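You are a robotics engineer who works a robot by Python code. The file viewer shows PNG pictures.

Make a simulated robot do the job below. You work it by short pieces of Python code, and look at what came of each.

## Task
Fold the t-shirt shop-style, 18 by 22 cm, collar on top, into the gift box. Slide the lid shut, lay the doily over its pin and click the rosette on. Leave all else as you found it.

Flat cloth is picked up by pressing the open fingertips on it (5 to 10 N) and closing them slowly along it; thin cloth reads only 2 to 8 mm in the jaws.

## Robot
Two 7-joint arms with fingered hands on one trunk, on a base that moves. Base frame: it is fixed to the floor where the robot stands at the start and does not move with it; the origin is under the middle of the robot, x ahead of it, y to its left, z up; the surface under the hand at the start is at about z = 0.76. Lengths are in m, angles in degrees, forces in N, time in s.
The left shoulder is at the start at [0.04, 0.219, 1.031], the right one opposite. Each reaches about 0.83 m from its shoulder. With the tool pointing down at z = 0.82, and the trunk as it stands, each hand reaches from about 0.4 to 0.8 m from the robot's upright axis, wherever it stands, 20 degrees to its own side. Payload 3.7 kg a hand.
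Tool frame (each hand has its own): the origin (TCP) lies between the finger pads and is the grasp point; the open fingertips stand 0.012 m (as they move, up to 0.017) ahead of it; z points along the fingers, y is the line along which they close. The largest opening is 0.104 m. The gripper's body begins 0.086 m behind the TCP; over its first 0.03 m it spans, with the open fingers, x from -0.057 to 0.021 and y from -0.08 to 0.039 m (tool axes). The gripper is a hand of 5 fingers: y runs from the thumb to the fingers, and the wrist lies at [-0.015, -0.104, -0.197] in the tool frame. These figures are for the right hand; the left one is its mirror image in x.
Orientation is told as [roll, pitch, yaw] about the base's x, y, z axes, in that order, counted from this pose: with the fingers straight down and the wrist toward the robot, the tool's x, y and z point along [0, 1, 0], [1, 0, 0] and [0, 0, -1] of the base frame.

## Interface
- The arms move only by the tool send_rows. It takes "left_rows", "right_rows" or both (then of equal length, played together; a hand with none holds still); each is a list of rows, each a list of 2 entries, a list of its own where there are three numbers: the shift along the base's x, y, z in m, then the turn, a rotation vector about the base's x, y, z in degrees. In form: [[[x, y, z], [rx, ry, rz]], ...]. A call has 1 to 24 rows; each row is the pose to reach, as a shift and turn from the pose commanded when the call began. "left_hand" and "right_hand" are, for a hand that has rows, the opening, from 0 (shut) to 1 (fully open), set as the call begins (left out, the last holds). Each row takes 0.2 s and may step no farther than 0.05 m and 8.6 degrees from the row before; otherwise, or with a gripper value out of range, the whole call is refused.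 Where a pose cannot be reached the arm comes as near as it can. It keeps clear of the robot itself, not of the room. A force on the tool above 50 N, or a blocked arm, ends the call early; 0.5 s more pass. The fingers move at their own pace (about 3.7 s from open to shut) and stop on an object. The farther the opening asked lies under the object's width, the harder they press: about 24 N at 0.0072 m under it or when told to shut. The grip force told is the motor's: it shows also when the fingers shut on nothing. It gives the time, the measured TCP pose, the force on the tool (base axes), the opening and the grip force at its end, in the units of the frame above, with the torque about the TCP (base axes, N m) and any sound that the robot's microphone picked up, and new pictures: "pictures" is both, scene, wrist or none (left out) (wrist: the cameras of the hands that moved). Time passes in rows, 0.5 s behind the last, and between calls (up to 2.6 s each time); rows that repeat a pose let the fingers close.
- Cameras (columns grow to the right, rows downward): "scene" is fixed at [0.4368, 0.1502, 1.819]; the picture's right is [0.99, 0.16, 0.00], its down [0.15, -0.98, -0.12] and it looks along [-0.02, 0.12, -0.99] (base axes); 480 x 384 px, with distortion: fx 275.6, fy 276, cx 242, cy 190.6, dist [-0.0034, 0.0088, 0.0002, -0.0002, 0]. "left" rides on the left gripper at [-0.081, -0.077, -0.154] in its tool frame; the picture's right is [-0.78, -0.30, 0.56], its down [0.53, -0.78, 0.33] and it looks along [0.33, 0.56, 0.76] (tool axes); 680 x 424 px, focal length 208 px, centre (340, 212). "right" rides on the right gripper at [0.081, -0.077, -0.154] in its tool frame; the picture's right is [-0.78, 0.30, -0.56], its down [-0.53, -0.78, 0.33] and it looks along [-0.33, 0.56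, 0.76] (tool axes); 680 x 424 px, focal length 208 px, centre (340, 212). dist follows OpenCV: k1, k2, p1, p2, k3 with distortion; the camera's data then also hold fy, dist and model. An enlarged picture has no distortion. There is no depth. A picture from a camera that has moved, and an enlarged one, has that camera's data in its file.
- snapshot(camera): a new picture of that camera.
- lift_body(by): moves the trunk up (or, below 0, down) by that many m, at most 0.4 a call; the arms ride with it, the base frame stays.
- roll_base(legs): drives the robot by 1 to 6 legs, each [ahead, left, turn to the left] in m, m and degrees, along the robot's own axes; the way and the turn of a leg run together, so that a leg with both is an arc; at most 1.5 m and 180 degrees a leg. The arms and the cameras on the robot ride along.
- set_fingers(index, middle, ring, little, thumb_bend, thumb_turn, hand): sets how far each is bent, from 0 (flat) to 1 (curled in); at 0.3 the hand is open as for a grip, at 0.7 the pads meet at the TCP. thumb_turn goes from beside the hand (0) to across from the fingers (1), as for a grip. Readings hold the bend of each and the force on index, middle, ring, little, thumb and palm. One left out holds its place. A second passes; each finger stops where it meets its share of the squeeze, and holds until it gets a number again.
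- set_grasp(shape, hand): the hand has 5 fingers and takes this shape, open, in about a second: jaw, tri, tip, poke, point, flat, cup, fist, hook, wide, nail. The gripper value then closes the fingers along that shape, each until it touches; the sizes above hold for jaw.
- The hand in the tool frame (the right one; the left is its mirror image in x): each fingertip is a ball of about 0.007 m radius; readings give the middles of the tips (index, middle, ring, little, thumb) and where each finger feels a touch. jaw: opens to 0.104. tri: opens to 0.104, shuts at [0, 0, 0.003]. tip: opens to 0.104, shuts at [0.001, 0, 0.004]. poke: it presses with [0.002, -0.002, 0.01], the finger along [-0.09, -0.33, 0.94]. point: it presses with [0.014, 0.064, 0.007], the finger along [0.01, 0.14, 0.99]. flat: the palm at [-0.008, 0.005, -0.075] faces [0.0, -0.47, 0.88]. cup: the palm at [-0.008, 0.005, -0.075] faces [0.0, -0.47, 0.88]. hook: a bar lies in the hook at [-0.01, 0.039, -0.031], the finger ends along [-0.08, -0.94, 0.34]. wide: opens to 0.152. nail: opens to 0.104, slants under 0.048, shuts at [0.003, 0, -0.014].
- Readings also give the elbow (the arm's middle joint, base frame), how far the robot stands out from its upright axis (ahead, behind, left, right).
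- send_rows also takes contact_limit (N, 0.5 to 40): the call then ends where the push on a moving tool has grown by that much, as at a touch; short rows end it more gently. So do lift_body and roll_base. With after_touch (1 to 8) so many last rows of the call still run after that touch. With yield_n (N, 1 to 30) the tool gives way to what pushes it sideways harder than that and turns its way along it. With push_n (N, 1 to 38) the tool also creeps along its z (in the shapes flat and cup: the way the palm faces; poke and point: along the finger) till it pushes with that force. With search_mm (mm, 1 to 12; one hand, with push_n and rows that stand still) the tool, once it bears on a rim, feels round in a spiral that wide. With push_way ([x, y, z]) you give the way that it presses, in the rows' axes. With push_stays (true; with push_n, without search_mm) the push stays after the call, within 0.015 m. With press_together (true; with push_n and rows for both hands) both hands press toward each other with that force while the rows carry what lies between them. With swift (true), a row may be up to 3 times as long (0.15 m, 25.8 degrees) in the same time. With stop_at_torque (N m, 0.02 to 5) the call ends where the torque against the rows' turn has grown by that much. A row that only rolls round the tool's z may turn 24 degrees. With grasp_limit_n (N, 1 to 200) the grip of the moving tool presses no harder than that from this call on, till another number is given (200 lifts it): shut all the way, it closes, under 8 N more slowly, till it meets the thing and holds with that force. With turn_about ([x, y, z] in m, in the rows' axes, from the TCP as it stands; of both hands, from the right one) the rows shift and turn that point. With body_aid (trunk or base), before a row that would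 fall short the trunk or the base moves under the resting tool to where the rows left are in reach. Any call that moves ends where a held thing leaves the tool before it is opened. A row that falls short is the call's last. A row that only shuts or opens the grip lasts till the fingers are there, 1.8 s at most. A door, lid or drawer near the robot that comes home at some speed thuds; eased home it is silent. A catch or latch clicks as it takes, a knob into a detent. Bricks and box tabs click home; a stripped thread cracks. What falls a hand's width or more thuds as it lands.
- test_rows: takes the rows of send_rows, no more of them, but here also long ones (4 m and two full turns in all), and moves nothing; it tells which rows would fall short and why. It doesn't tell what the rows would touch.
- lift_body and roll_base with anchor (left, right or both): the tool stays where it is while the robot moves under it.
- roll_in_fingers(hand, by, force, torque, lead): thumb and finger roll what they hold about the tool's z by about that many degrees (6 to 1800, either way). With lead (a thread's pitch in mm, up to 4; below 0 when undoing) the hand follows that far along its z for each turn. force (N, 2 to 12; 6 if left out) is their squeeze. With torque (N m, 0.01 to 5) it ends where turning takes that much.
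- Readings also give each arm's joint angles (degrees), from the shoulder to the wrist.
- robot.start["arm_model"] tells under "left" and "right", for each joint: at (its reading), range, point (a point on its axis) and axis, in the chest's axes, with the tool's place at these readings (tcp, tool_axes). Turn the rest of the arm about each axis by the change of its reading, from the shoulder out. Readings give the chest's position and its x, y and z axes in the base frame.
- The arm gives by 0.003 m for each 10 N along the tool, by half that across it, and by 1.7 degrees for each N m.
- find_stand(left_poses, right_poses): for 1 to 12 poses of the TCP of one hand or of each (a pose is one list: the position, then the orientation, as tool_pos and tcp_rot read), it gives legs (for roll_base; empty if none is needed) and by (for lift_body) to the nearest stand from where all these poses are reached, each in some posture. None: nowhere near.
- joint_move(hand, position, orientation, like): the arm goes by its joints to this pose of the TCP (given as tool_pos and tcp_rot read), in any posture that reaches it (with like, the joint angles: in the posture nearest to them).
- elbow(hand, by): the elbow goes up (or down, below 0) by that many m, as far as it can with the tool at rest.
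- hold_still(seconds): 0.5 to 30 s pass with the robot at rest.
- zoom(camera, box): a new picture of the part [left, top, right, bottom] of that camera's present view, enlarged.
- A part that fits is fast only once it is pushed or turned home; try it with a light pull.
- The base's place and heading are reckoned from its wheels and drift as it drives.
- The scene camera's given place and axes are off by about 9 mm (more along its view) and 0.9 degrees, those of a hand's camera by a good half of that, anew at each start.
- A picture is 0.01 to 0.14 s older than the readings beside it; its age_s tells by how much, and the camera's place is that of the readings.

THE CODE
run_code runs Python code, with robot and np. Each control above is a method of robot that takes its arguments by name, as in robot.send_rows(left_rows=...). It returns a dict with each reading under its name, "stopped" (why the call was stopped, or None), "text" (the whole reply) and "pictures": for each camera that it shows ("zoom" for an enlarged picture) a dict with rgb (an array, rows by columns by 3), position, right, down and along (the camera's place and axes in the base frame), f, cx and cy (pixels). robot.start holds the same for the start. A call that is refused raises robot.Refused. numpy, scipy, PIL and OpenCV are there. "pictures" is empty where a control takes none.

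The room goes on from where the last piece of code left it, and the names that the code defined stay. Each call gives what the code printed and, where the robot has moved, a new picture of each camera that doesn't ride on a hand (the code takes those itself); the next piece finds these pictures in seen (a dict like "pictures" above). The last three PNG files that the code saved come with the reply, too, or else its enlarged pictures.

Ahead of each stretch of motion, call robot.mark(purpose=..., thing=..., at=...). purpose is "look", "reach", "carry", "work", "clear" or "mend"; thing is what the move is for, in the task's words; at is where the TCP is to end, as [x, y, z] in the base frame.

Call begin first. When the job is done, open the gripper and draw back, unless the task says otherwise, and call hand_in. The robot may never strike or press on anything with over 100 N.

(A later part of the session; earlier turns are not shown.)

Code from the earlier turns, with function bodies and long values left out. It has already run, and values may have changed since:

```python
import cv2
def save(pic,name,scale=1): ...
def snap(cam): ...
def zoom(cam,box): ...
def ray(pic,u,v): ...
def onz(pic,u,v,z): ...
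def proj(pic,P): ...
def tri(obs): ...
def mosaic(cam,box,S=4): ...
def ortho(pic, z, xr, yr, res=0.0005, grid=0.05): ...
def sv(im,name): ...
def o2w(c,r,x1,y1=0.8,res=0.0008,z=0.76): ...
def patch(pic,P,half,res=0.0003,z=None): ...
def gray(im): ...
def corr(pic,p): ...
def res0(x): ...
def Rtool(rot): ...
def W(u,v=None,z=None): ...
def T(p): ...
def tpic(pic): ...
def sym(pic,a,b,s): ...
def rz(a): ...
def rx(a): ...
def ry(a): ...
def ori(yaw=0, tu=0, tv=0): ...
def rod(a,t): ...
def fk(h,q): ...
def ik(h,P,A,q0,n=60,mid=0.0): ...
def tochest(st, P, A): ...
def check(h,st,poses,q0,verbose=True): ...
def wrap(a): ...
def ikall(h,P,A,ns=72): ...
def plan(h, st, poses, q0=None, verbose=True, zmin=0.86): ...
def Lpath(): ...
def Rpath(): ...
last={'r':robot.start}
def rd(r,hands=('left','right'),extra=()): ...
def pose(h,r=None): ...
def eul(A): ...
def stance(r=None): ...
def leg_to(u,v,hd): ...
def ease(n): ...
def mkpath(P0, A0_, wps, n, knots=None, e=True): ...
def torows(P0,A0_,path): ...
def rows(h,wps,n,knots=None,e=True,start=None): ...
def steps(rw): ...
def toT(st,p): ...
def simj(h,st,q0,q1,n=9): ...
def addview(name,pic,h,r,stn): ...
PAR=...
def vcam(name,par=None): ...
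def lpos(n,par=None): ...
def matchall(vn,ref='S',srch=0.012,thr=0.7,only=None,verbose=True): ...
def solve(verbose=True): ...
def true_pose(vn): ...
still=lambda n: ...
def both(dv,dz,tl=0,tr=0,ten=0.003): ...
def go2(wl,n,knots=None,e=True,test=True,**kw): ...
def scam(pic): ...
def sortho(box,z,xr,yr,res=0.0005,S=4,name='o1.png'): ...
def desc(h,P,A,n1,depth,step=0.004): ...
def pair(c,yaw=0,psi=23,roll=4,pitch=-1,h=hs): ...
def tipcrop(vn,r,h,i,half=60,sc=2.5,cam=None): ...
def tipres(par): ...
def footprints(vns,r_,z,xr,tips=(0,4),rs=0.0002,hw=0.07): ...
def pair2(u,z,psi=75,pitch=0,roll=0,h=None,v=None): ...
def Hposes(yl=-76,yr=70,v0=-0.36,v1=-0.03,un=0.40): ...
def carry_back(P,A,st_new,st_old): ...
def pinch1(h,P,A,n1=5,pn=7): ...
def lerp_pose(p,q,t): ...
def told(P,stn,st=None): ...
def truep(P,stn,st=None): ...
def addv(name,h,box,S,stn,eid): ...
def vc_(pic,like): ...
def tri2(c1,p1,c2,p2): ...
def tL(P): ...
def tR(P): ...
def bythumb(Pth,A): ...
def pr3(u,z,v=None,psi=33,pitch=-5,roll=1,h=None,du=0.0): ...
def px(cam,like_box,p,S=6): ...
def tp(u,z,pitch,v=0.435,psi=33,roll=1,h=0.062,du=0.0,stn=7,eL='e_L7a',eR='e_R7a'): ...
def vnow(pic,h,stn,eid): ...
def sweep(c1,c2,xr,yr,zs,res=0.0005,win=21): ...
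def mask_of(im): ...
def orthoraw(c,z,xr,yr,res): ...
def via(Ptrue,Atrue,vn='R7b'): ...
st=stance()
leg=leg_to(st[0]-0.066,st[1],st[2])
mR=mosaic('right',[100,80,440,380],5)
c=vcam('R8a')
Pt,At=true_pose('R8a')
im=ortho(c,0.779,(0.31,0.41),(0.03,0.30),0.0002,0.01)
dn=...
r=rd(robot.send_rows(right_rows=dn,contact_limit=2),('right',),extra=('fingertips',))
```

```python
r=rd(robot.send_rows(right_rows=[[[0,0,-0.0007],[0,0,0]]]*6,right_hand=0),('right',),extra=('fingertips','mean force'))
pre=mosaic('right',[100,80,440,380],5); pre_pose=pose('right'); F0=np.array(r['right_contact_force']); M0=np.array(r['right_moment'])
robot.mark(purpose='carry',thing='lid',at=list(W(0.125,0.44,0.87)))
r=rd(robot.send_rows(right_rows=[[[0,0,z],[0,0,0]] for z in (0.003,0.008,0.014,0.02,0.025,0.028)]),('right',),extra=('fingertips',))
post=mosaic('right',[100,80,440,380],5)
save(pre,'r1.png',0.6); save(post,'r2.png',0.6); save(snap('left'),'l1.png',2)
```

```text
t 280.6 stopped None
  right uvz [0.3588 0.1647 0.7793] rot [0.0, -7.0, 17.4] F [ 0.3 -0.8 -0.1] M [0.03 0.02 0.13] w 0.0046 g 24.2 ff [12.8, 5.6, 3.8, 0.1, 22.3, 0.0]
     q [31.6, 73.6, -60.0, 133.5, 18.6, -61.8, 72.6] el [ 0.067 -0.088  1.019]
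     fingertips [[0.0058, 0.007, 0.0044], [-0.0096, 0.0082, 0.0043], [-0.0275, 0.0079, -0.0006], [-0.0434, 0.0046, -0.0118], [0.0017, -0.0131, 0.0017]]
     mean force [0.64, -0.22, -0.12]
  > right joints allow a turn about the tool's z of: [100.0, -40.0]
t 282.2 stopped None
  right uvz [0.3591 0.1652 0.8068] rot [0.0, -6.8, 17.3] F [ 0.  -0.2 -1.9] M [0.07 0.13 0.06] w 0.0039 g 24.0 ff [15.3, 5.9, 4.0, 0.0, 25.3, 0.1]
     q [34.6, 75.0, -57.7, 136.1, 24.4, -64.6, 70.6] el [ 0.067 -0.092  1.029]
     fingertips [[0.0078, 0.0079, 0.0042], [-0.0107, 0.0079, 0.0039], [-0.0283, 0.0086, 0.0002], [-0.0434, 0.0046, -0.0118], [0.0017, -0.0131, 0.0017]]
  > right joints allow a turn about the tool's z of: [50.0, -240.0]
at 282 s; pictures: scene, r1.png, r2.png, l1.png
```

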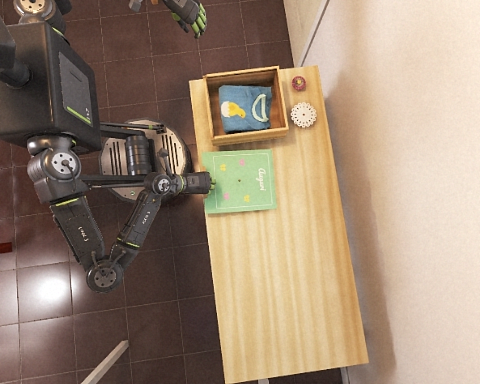

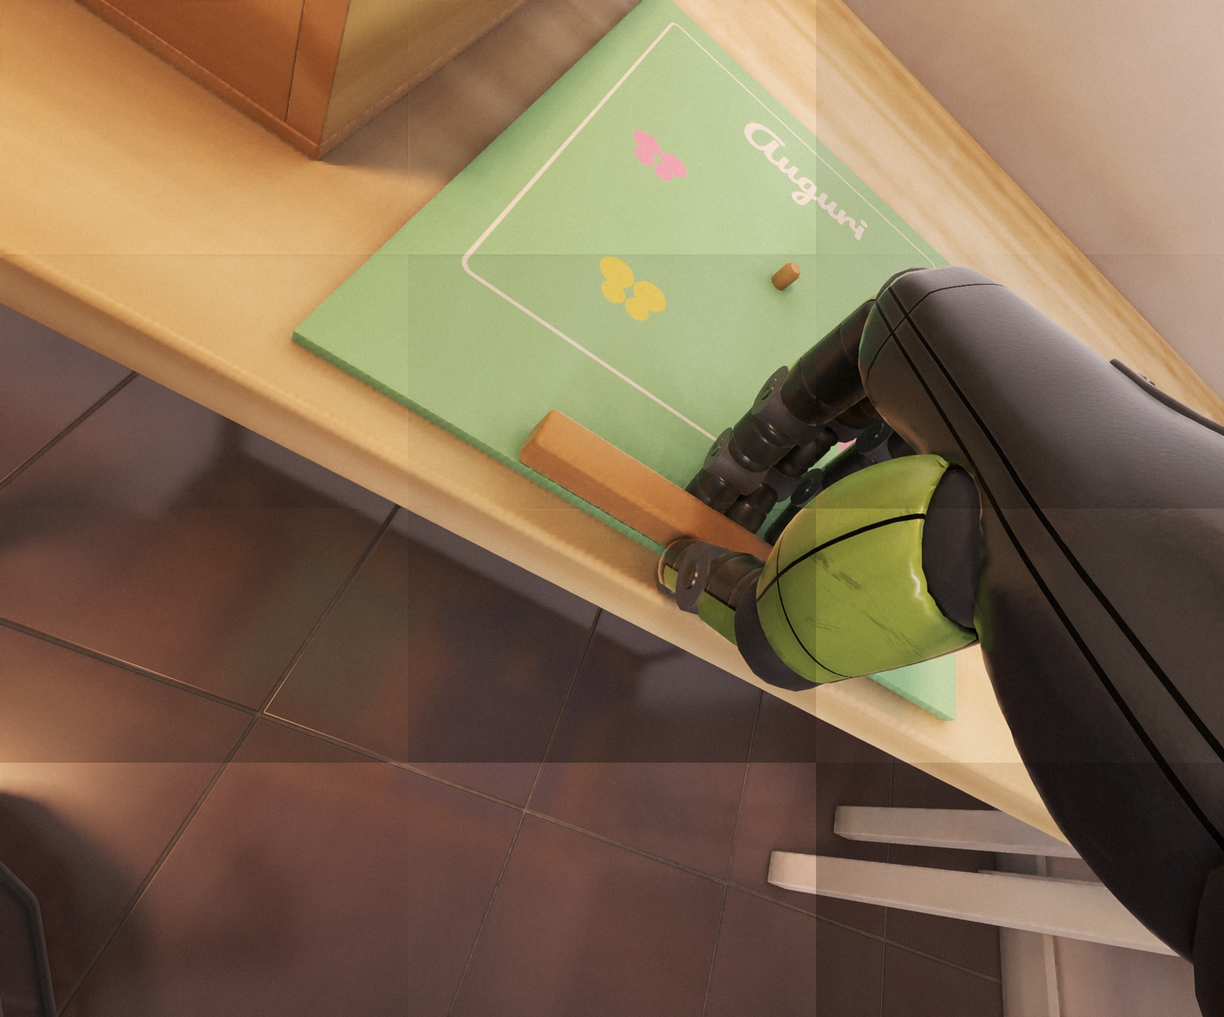

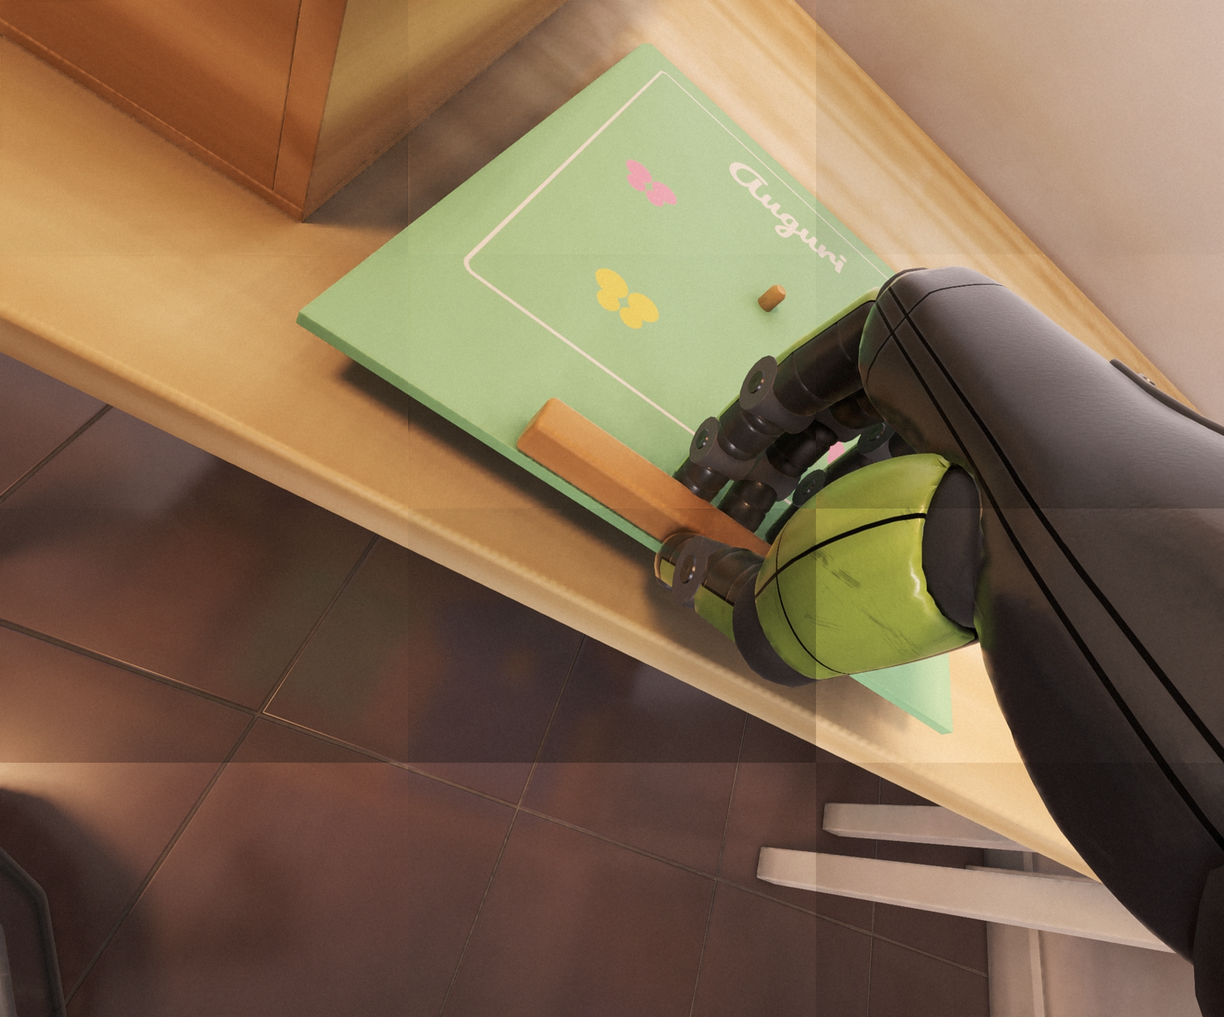

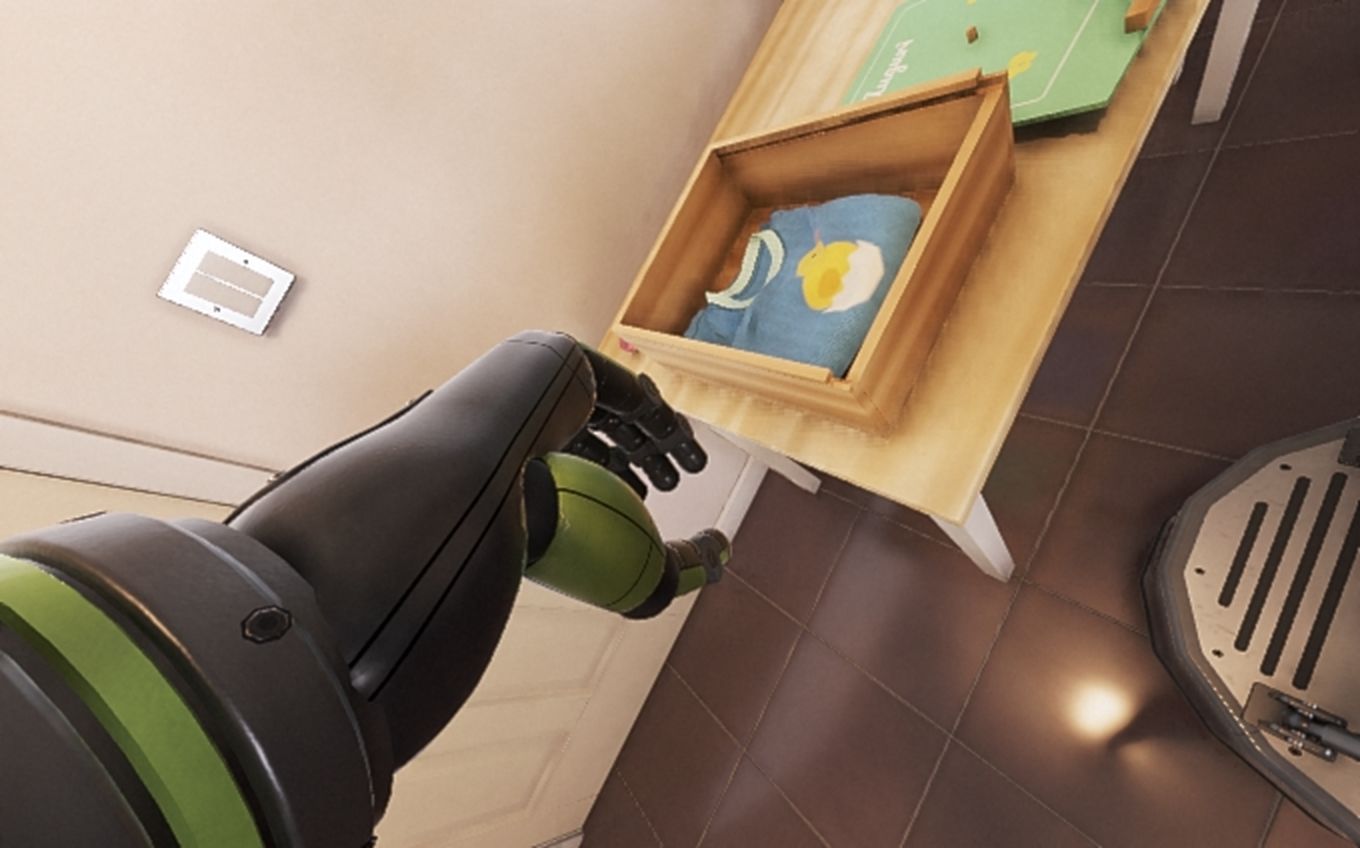

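```python
m=sortho([170,100,330,230],0.77,(0.28,0.72),(-0.02,0.36),res=0.0005,S=4)
pr=snap('right'); save(pr,'r.png',1.5)
pl=snap('left'); save(pl,'l.png',1.5)
print({k:np.round(v,4) for k,v in PAR.items()})
```

```text
{'S': array([ 0.0009, -0.0049,  0.0232, -0.016 , -0.007 ,  0.0008]), 'left': array([ 0.0058,  0.0027,  0.0003, -0.002 ,  0.0037,  0.0077]), 'right': array([-0.0035,  0.0052,  0.0026, -0.0031, -0.0009, -0.0008]), 'zl': array([0.7673]), 'zs': array([0.7657]), 'p_bYR': array([0.5703, 0.0908]), 'p_bPR': array([0.4915, 0.1061]), 'p_bPL': array([0.5617, 0.2336]), 'p_bYL': array([0.487 , 0.2183]), 'p_fFR': array([0.6663, 0.059 ]), 'p_fNR': array([0.4518, 0.0606]), 'p_fFL': array([0.6682, 0.262 ]), 'p_fNL': array([0.4535, 0.2638]), 'p_Aug': array([0.6325, 0.1619]), 'p_egg': array([ 0.6266, -0.2261]), 'p_collar': array([ 0.748 , -0.2332]), 'p_shseam': array([ 0.7701, -0.105 ]), 'p_head': array([ 0.6964, -0.2665]), 'p_hemL': array([ 0.372, -0.075]), 'p_hemR': array([ 0.3745, -0.4019]), 'p_shR': array([ 0.7592, -0.381 ]), 'p_apL': array([ 0.6372, -0.0791]), 'p_apR': array([ 0.6357, -0.4095]), 'e_L0': array([-0.0015,  0.0002,  0.0002,  0.0016,  0.0019,  0.0003]), 'e_R0': array([ 0.0014, -0.0003,  0.0016, -0.0009, -0.0029, -0.0007]), 'e_L1': array([-0.0002,  0.0026, -0.0003,  0.0025,  0.0012,  0.0073]), 'd1': array([-0.0017, -0.001 , -0.0102]), 'e_R1': array([ 0.0047,  0.002 ,  0.0018,  0.0007, -0.0025,  0.0024]), 'e_L2': array([-0.0003, -0.0022, -0.0009, -0.0001,  0.0003, -0.0067]), 'e_R2': array([ 0.0003,  0.0013,  0.0002, -0.0008,  0.0002, -0.0002]), 'e_L3': array([-0.0014, -0.0041,  0.0002, -0.0012,  0.0001, -0.0012]), 'e_R3': array([-0.0006,  0.0015, -0.0006, -0.0004,  0.0009,  0.0014]), 'e_R4': array([ 0.0005,  0.001 ,  0.0004,  0.0002,  0.0018, -0.0005]), 'e_L4':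 array([-0.0015, -0.004 , -0.0011, -0.0013,  0.0004,  0.0005]), 'd2': array([ 0.0007,  0.0062, -0.0014]), 'e_L6': array([-0.0002, -0.0009, -0.0007,  0.0002, -0.0011, -0.0011]), 'e_R6': array([ 0.0002,  0.0013,  0.0003,  0.0009, -0.0005,  0.0003]), 'd3': array([ 0.0054,  0.0008, -0.0023]), 'e_R7': array([ 0.0003,  0.0014, -0.0019, -0.0035, -0.001 , -0.0007]), 'e_L7': array([ 0.0008, -0.0012, -0.0004, -0.0015, -0.0011,  0.    ]), 'e_L8': array([-0., -0.,  0.,  0.,  0.,  0.]), 'e_R8': array([-0.0009, -0.0001, -0.0001, -0.0001,  0.0003,  0.0008]), 'e_L9': array([-0.,  0., -0.,  0., -0.,  0.]), 'e_R9': array([ 0.,  0.,  0., -0.,  0.,  0.]), 'd4': array([0.0023, 0.0014, 0.0177]), 'e_R4a': array([ 0.    ,  0.0002, -0.0021, -0.0039, -0.0001, -0.0007]), 'e_R4b': array([ 0.0001, -0.0001, -0.0018, -0.0034, -0.0007,  0.0015]), 'e_R4c': array([-0., -0.,  0., -0.,  0.,  0.]), 'd5': array([ 0.0004, -0.0022, -0.0043]), 'e_R5a': array([ 0.0006,  0.0022,  0.0015,  0.0017,  0.0001, -0.0009]), 'e_L5a': array([-0.0006, -0.0024, -0.0009, -0.001 ,  0.    ,  0.0006]), 'd6': array([-0.0029,  0.0015, -0.0106]), 'e_R6a': array([ 0.    ,  0.0017,  0.0018,  0.0019, -0.0005,  0.0001]), 'e_L6a': array([-0.0005, -0.0017, -0.0014, -0.0015,  0.0001, -0.0008]), 'e_R6b': array([ 0.001 ,  0.0006,  0.0004,  0.0009, -0.0014, -0.0006]), 'e_L6b': array([-0.0008, -0.0005,  0.0011,  0.0015, -0.0013,  0.0002]), 'd7': array([-0.0041,  0.0073, -0.0083]), 'e_R7a': array([ 0.0002,  0.0017,  0.0015, -0.0008, -0.0015,  0.0003]), 'e_L7a': array([-0.0014, -0.0001, -0.0005,  0.0006,  0.001 , -0.0017]), 'e_R7b': array([ 0.0008, -0.0011, -0.0003, -0.0002, -0.0001, -0.0009]), 'e_L7b': array([0., 0., 0., 0., 0., 0.]), 'd8': array([-0.0041,  0.0073, -0.0083]), 'e_R8a': array([ 0.0008, -0.0011, -0.0003, -0.0002, -0.0001, -0.0009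])}
at 282 s; pictures: o1.png, r.png, l.png
```

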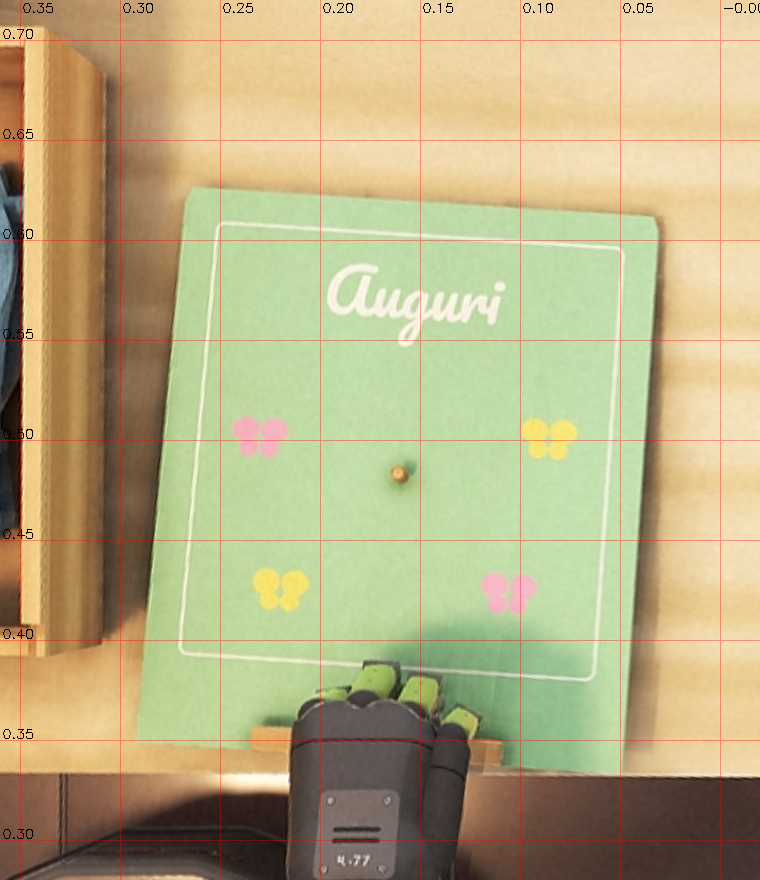

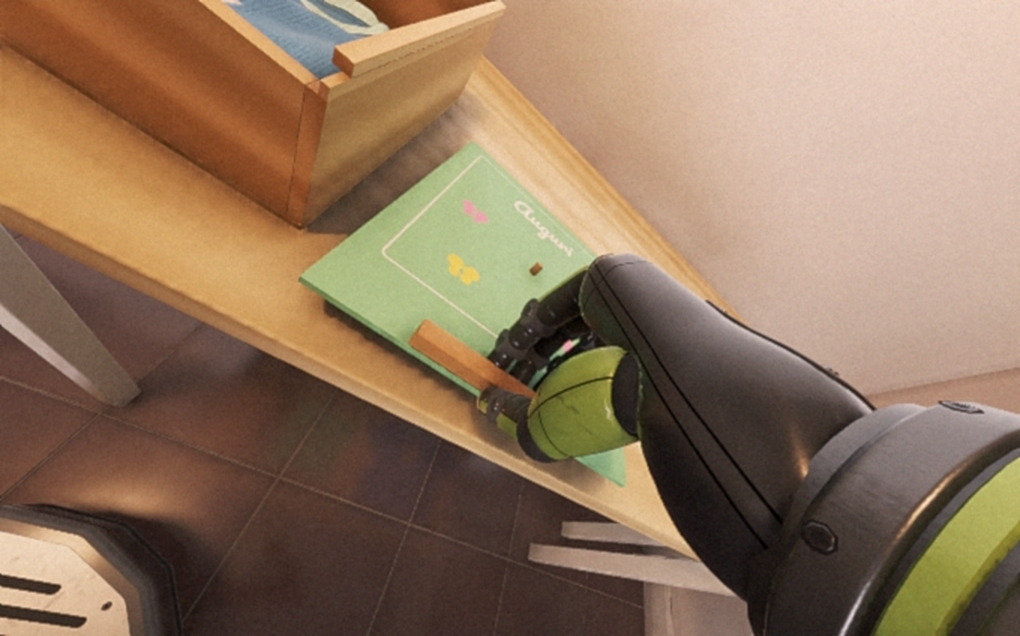

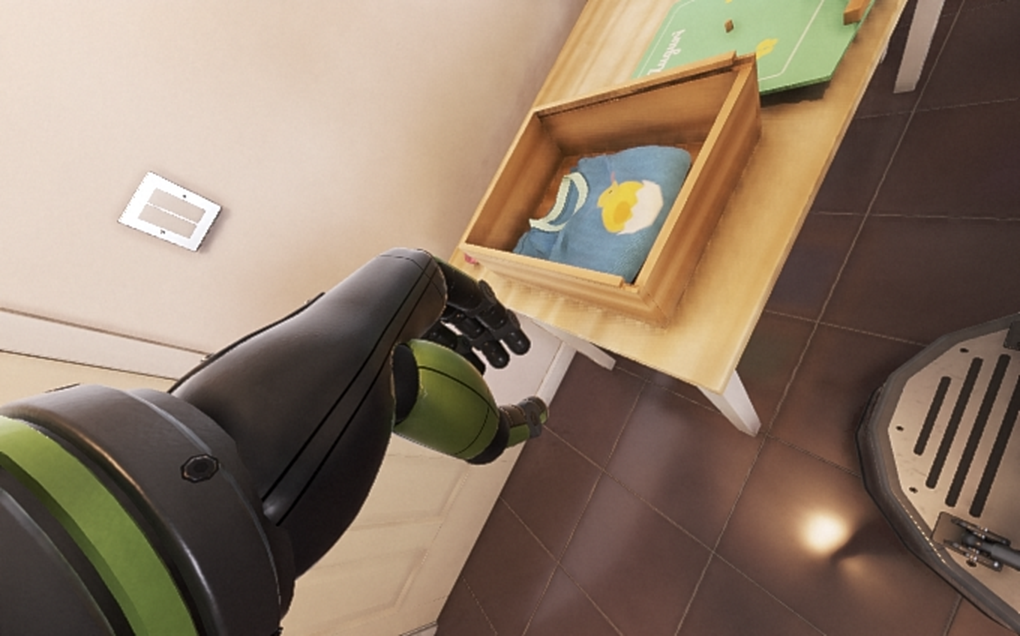

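```python
mr=mosaic('right',[190,80,430,340],4)
print(mr['rgb'].shape)
sv(mr['rgb'],'r.png')
zl=zoom('left',[400,0,600,90]); save(zl,'l.png')
```

```text
(1272, 1360, 3)
at 282 s; pictures: r.png, l.png
```

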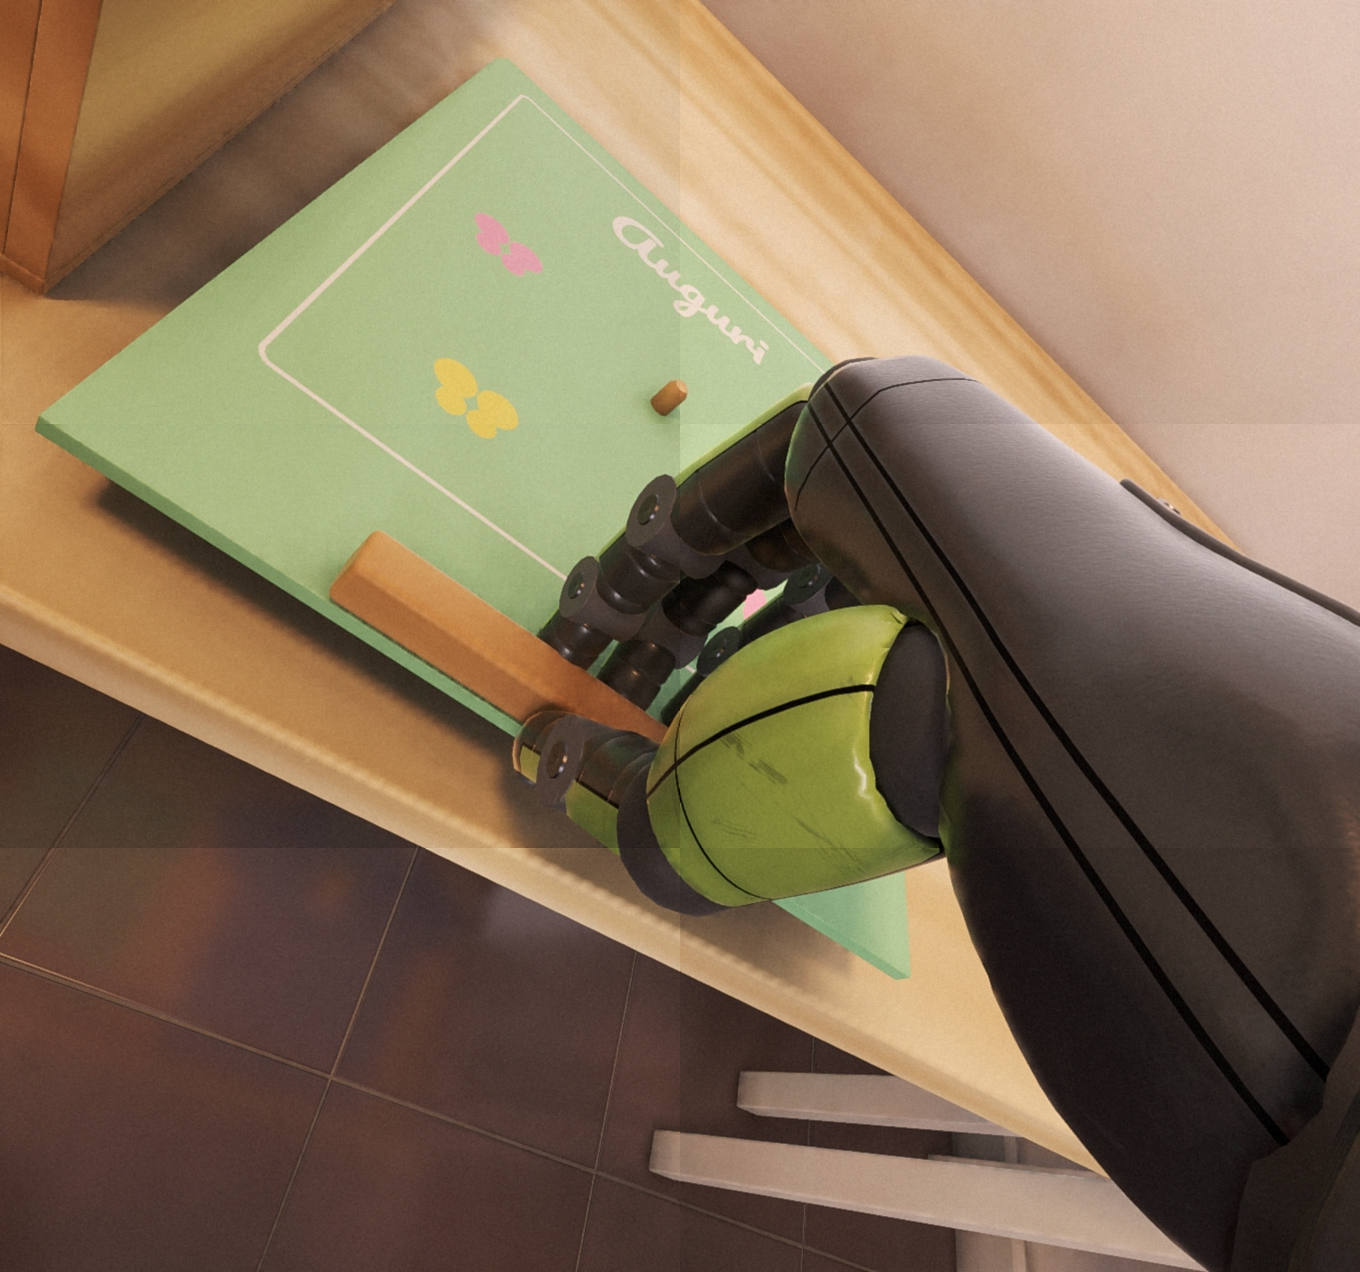

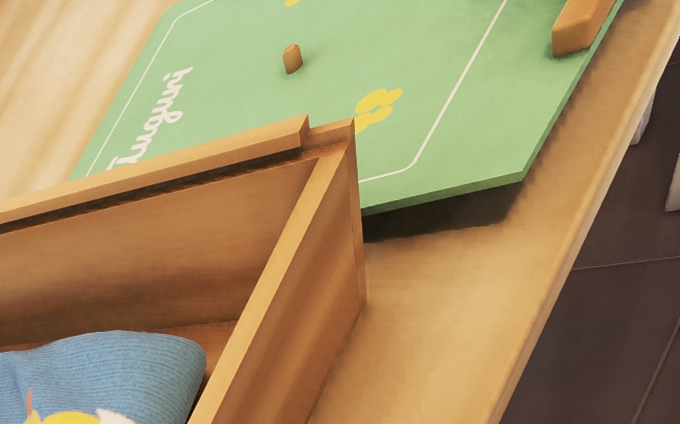

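```python
from scipy.optimize import least_squares
a=np.array
c0=np.mean([PAR[k] for k in('p_fNL','p_fFL','p_fNR','p_fFR')],0); ya0=-0.48
def L_(k): 
    q=rz(-ya0)@np.r_[PAR['p_'+k]-c0,0]; return q
LM={k:L_(k) for k in ('fNL','fFL','fNR','fFR','bYL','bPL','bYR','bPR')}
LM.update(NL=a([-0.1385,0.119,0]),NR=a([-0.1385,-0.119,0]),pin=a([0,0,0.]),FL=a([0.135,0.118,0]))
print({k:np.round(v,4) for k,v in LM.items()})
cr=vnow(mr,'right',8,'R8a')
obsR=dict(NL=(38,419),NR=(909,972),fNL=(263,351),fFL=(523,96),bYL=(474,402),bPL=(507,248),pin=(664,403),FL=(502,58))
so=dict(fFL=(219,224),fFR=(623,249),fNL=(180,652),fNR=(593,679),bPL=(260,437),bYR=(549,439),bYL=(280,590),bPR=(509,594),NL=(137,742))
obsS={k:proj(m,[0.72-r*0.0005,0.36-c*0.0005,0.77]) for k,(c,r) in so.items()}
def lidR(x): return rz(x[5])@ry(x[4])@rx(x[3])
def fitlid(obs,x0):
    def res(x):
        R=lidR(x); o=[]
        for cam,ob,w in obs:
            for k,p in ob.items(): o+=list(w*(proj(cam,x[:3]+R@LM[k])-p))
        return a(o)
    s=least_squares(res,x0,x_scale=[.01]*3+[1]*3); return s.x,s.fun
for obs in ([(cr,obsR,1)],[(cr,obsR,1),(m,obsS,1)]):
    x,f=fitlid(obs,[0.48,0.16,0.78,0,5,-3]); print(np.round(x,4),np.round(f,1))
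    R=lidR(x); print({k:np.round(x[:3]+R@a(p),4) for k,p in dict(NL=[-.1385,.119,0],NR=[-.1385,-.119,0],FL=[.1385,.119,0],FR=[.1385,-.119,0]).items()})
P,A=pose('right'); Pt=truep(P+PAR['e_R8a'][:3],8); print('TCP true',Pt, 'in lid',R.T@(Pt-x[:3]))
for t in last['r']['right_fingertips']: print(np.round(R.T@(Pt+A@a(t)-x[:3]),4))
```

```text
{'fNL': array([-0.1074,  0.1016,  0.    ]), 'fFL': array([0.1074, 0.1015, 0.    ]), 'fNR': array([-0.1073, -0.1017,  0.    ]), 'fFR': array([ 0.1072, -0.1014,  0.    ]), 'bYL': array([-0.0735,  0.0563,  0.    ]), 'bPL': array([0.0012, 0.0723, 0.    ]), 'bYR': array([ 0.011 , -0.0704,  0.    ]), 'bPR': array([-0.068 , -0.0558,  0.    ]), 'NL': array([-0.1385,  0.119 ,  0.    ]), 'NR': array([-0.1385, -0.119 ,  0.    ]), 'pin': array([0., 0., 0.]), 'FL': array([0.135, 0.118, 0.   ])}
[ 0.4834  0.1566  0.785   2.0385  6.655  -3.0677] [ 20.4 -23.4   7.1   1.2 -22.1  18.4  -3.2  -2.8  -7.3  15.4  -5.8   5.9   1.8  -0.    4.8 -12.6]
{'NL': array([0.3529, 0.2827, 0.8052]), 'NR': array([0.3392, 0.0452, 0.7968]), 'FL': array([0.6276, 0.268 , 0.7731]), 'FR': array([0.6139, 0.0305, 0.7647])}
[ 0.4868  0.1562  0.784   0.6068  5.8124 -3.5747] [ 24.8 -22.4   4.6 -10.2 -22.7  18.8  -0.3  -0.8 -10.1  12.5  -5.7   6.1   2.5  -4.2   8.4  -9.8  -7.7  -0.3  -8.5   1.3  -9.3   0.7  -8.8   2.2  -8.7  -0.1
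  -7.1   0.3  -8.7  -0.1  -8.4   0.1   4.9  -0.4]
{'NL': array([0.3568, 0.2836, 0.7993]), 'NR': array([0.3417, 0.0461, 0.7968]), 'FL': array([0.6319, 0.2664, 0.7712]), 'FR': array([0.6168, 0.0289, 0.7687])}
TCP true [0.3536 0.1681 0.8065] in lid [-0.1353  0.0036  0.0088]
[-0.1272  0.0119  0.0063]
[-0.126  -0.0065  0.0069]
[-0.125 -0.024  0.011]
[-0.1304 -0.0393  0.0221]
[-0.1478  0.0044  0.0043]
at 282 s; pictures: none, as the robot has not moved
```

```python
LM0={k:v.copy() for k,v in LM.items()}
def setLM(y):
    for k in ('fNL','fFL','fNR','fFR','bYL','bPL','bYR','bPR'): LM[k]=LM0[k]+[y[0],y[1],0]
    LM['NL']=a([-y[2],y[3],0]);LM['NR']=a([-y[2],-y[3],0]);LM['FL']=a([y[2]-0.003,y[3]-0.001,0])
def res(z,obs):
    x=z[:6]; setLM(z[6:]); R=lidR(x); o=[]
    for cam,ob,w in obs:
        for k,p in ob.items(): o+=list(w*(proj(cam,x[:3]+R@LM[k])-p))
    return a(o+[(z[8]-0.1385)*1000,(z[9]-0.119)*1000])
for obs in ([(cr,obsR,1)],[(cr,obsR,1),(m,obsS,1)]):
    s=least_squares(res,[0.48,0.16,0.78,0,5,-3,0.013,0,0.1385,0.119],x_scale=[.01]*3+[1]*3+[.01]*4,args=(obs,)); x=s.x[:6]
    print(np.round(s.x,4),np.round(s.fun,1))
    R=lidR(x); print({k:np.round(x[:3]+R@a(p),4) for k,p in dict(NL=[-.1385,.119,0],NR=[-.1385,-.119,0],FL=[.1385,.119,0],FR=[.1385,-.119,0]).items()})
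    print('TCP true',Pt, 'in lid',R.T@(Pt-x[:3]))
    for t in last['r']['right_fingertips']: print(np.round(R.T@(Pt+A@a(t)-x[:3]),4))
```

```text
[ 0.4836  0.1582  0.7826 -0.3474  6.1004 -3.5365  0.0139 -0.002   0.1398  0.1178] [ 1.7 -0.7  1.7  1.5 -0.6  3.2  2.   0.4 -0.4 -3.7 -0.2 -0.5 -6.   0.5  0.5 -1.3  1.3 -1.2]
{'NL': array([0.3535, 0.2855, 0.7966]), 'NR': array([0.3389, 0.0479, 0.7981]), 'FL': array([0.6284, 0.2685, 0.7672]), 'FR': array([0.6138, 0.0309, 0.7686])}
TCP true [0.3536 0.1681 0.8065] in lid [-0.1322  0.0018  0.0099]
[-0.1242  0.0101  0.0075]
[-0.123  -0.0083  0.0078]
[-0.1219 -0.0259  0.0116]
[-0.1275 -0.0414  0.0224]
[-0.1447  0.0026  0.0053]
[ 0.4821  0.159   0.7839 -0.1998  6.33   -3.5066  0.0136 -0.0027  0.1392  0.1166] [ 1.9 -1.3  1.8  2.1 -2.2  3.1  1.7 -0.1  0.2 -2.9  0.  -0.6 -6.2  0.   0.7 -1.   0.3  0.2  0.4  0.8 -0.3  1.   0.7  1.8 -0.   0.1  2.  -0.   0.3 -0.1  0.9
 -0.2 -1.   0.2  0.7 -2.4]
{'NL': array([0.352 , 0.2862, 0.7987]), 'NR': array([0.3375, 0.0486, 0.7995]), 'FL': array([0.6268, 0.2693, 0.7682]), 'FR': array([0.6123, 0.0318, 0.769 ])}
TCP true [0.3536 0.1681 0.8065] in lid [-0.1306  0.0012  0.0083]
[-0.1225  0.0095  0.0059]
[-0.1213 -0.0089  0.0063]
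[-0.1203 -0.0265  0.0101]
[-0.1259 -0.042   0.021 ]
[-0.143   0.002   0.0036]
at 282 s; pictures: none, as the robot has not moved
```

```python
setLM(s.x[6:])
P,A=pose('right'); print(P,eul(A))
tg=(P+[0.025,-0.005,0.006],ori(0.35,-20,0))
print(eul(tg[1]))
plan('right',stance(),[(P,A),tg],q0=a(last['r']['right_joint angles']))
rr=rows('right',[tg],8); print(steps(rr)); print(robot.test_rows(right_rows=rr)['text'])
```

```text
[0.3591 0.1652 0.8068] [0.0, -6.799999999999997, 17.300000000000004]
[-0.12738857981767646, -19.99961091235402, 17.32246160663423]
r [0.359 0.165 0.807] [ 31  74 -53 136  24 -66  69] mg 7 el [ 0.07 -0.09  1.02] wr_ch [ 0.27 -0.28 -0.11]
r [0.384 0.16  0.813] [ 21  74 -50 135   3 -59  78] mg 8 el [ 0.05 -0.09  1.01] wr_ch [ 0.26 -0.29 -0.14]
(np.float64(0.004), np.float64(2.0))
every row is in reach
right fingertips at the last pose, as now bent (base frame): [[0.326, 0.275, 0.812], [0.332, 0.257, 0.812], [0.336, 0.24, 0.816], [0.333, 0.224, 0.826], [0.309, 0.263, 0.807]]
at 282 s; pictures: scene
```

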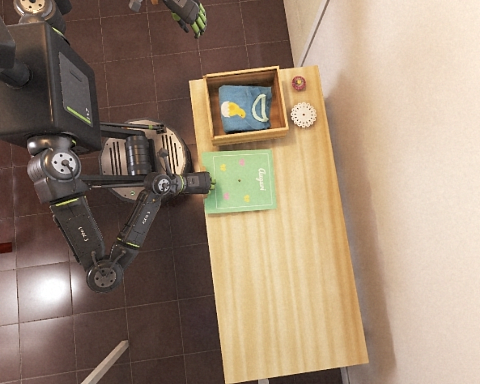

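```python
robot.mark(purpose='carry',thing='lid',at=W(tg[0]).round(3).tolist())
r=rd(robot.send_rows(right_rows=rr),hands=('right',),extra=('fingertips','touch'))
mr=mosaic('right',[190,80,430,340],4); sv(mr['rgb'],'r.png')
m=sortho([170,100,330,230],0.77,(0.28,0.72),(-0.02,0.36),res=0.0005,S=4)
```

```text
t 284.4 stopped None
  right uvz [0.3838 0.1597 0.8132] rot [-0.1, -20.2, 17.3] F [ 0.6 -0.5 -2.6] M [0.1  0.29 0.08] w 0.0048 g 24.0 ff [18.7, 8.2, 2.7, 0.0, 29.2, 0.0]
     q [27.5, 75.9, -57.7, 135.6, 1.9, -58.4, 81.7] el [ 0.055 -0.093  1.026]
     fingertips [[0.0051, 0.0112, 0.0053], [-0.0109, 0.0083, 0.0057], [-0.0275, 0.0067, 0.0009], [-0.0434, 0.0046, -0.0118], [0.0016, -0.0119, 0.0016]]
     touch [[0.0055, 0.008, 0.0016], [-0.0103, 0.0051, 0.0026], [-0.0268, 0.0039, 0.0012], None, [0.0011, -0.0068, 0.0039]]
  > right joints allow a turn about the tool's z of: [60.0, -40.0]
at 284 s; pictures: scene, r.png, o1.png
```

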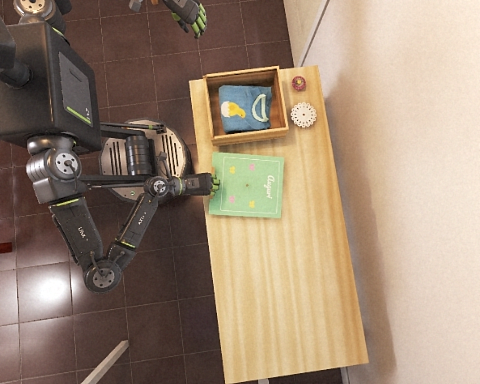

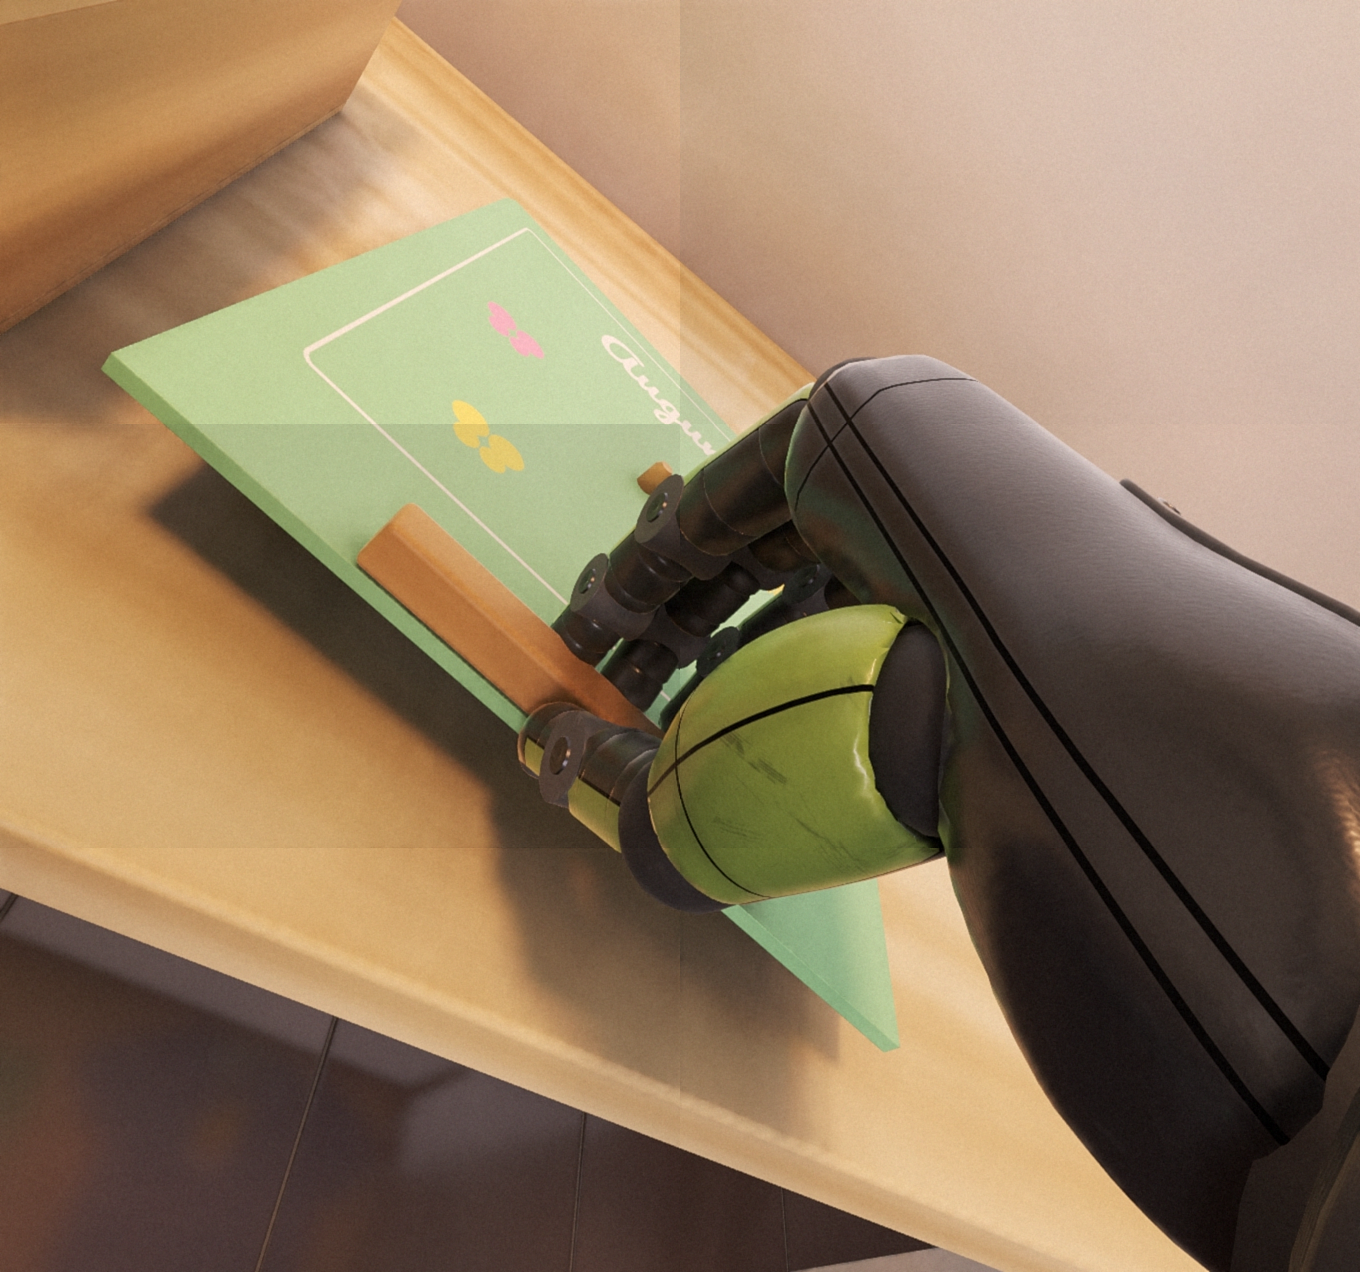

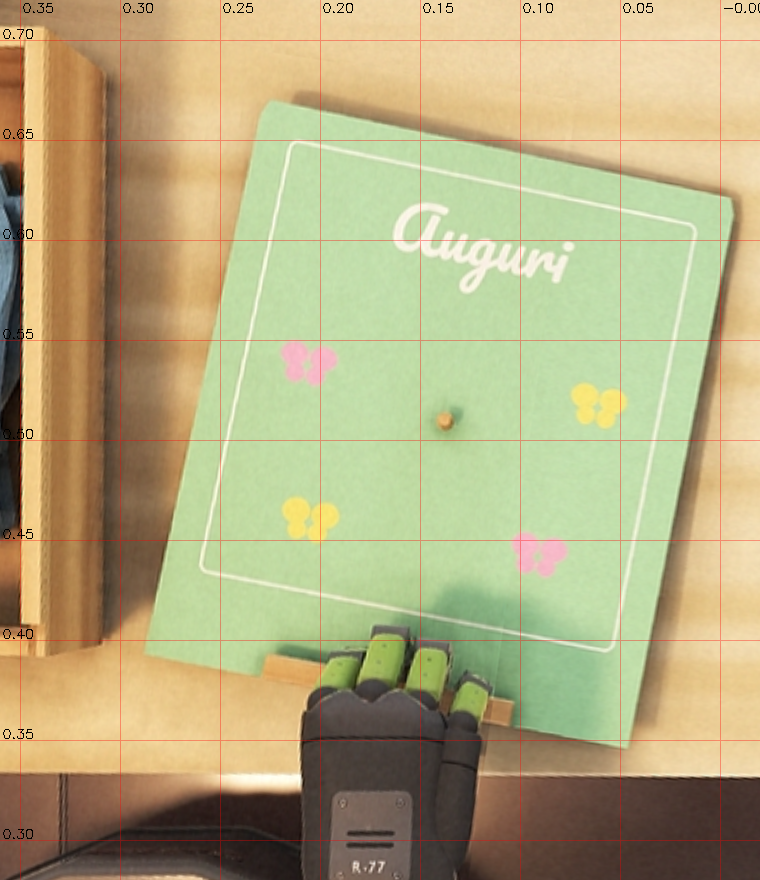

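```python
cr=vnow(mr,'right',8,'R8a')
obsR=dict(NL=(110,352),NR=(899,1046),fNL=(306,354),fFL=(527,229),bYL=(484,441),bPL=(514,335),FL=(510,198))
so=dict(fFL=(292,143),fFR=(695,228),fNL=(202,570),fNR=(611,651),bPL=(308,363),bYR=(598,406),bYL=(310,519),bPR=(538,554),NL=(146,653),NR=(628,747))
obsS={k:proj(m,[0.72-r*0.0005,0.36-c*0.0005,0.77]) for k,(c,r) in so.items()}
x,f=fitlid([(cr,obsR,1),(m,obsS,1)],[0.5,0.14,0.78,0,5,-10]); print(np.round(x,4),np.round(f,1))
R=lidR(x); print({k:np.round(x[:3]+R@a(p),4) for k,p in dict(NL=[-.1385,.119,0],NR=[-.1385,-.119,0],FL=[.1385,.119,0],FR=[.1385,-.119,0]).items()})
P,A=pose('right'); Pt=truep(P+PAR['e_R8a'][:3],8); print('TCP true',Pt, 'in lid',R.T@(Pt-x[:3]))
for t in last['r']['right_fingertips']: print(np.round(R.T@(Pt+A@a(t)-x[:3]),4))
cl=vnow(snap('left'),'left',8,'L7a'); p=proj(cl,x[:3]); print(p)
zl=zoom('left',[p[0]-56,max(0,p[1]-35),p[0]+56,max(0,p[1]-35)+70]); save(zl,'l.png',1.5)
cl=vnow(zl,'left',8,'L7a'); print(cl['f'],cl['position'],np.linalg.norm(cl['position']-x[:3]))
```

```text
[  0.5065   0.1364   0.7923   3.8871   4.9071 -10.8293] [ 1.4  0.3 -1.5 -2.8 -1.4  1.7  1.2  1.6  1.2 -2.3 -0.4 -1.8  0.6  1.3 -1.2  0.3 -0.6  0.8 -2.2  0.1 -1.1  2.1 -2.4  0.   0.3  0.1 -2.4 -0.3 -1.4  0.3 -3.6
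  0.1 -2.1 -3. ]
{'NL': array([0.394 , 0.2788, 0.8121]), 'NR': array([0.348 , 0.0458, 0.7961]), 'FL': array([0.6651, 0.2269, 0.7884]), 'FR': array([ 0.6191, -0.006 ,  0.7724])}
TCP true [0.3783 0.1624 0.8129] in lid [-0.1321  0.0021  0.0092]
[-0.1209  0.0095  0.0086]
[-0.1203 -0.0068  0.0084]
[-0.1205 -0.0234  0.0135]
[-0.1246 -0.0394  0.0255]
[-0.1423  0.0012  0.0028]
[479.1805   6.7842]
1260.3 [0.2741 0.6452 1.1035] 0.6401858466303514
at 284 s; pictures: l.png
```

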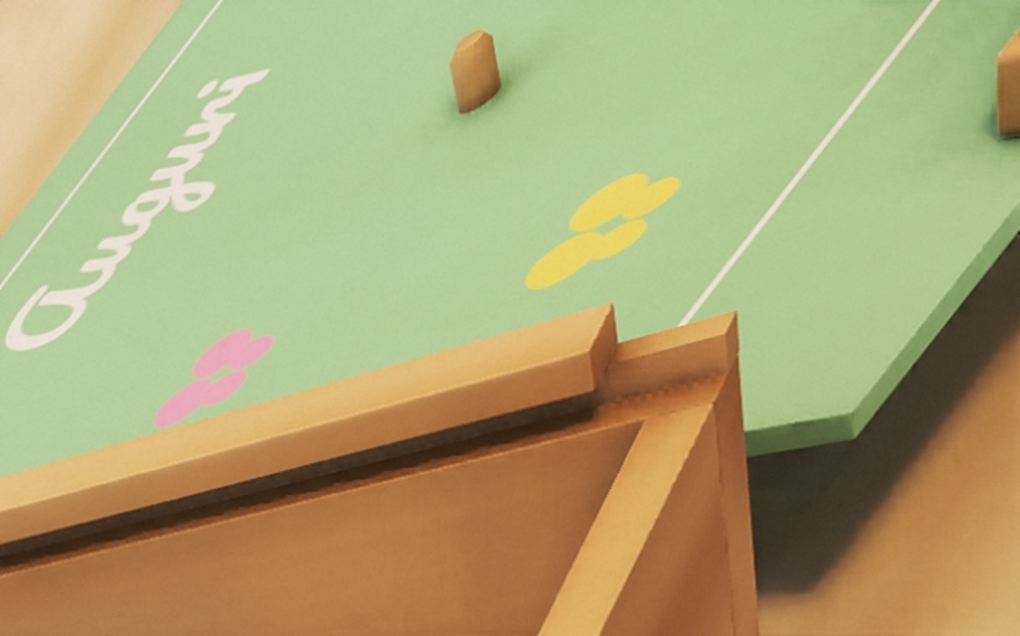

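```python
def cylover(cam,base,R,prof,crop,name,sc=8,shift=None):
    im=cv2.resize(cam['rgb'][crop[1]:crop[3],crop[0]:crop[2]],None,fx=sc,fy=sc,interpolation=cv2.INTER_CUBIC)
    raw=im.copy()
    for r_,h_ in prof:
        pts=a([proj(cam,base+R@a([r_*np.cos(t),r_*np.sin(t),h_])) for t in np.linspace(0,2*np.pi,40)])
        pts=((pts-crop[:2]+0.5)*sc).astype(np.int32); cv2.polylines(im,[pts],True,(0,0,255),1)
    sv(np.hstack([raw,im]),name)
b=a(onz(cl,478.5/1.5,98/1.5,x[2])); print(b)
cylover(cl,b,R,[(0.004,0),(0.004,0.010),(0.0028,0.014)],[285,10,350,85],'l.png')
```

```text
[0.5096 0.1443 0.7923]
at 284 s; pictures: l.png
```

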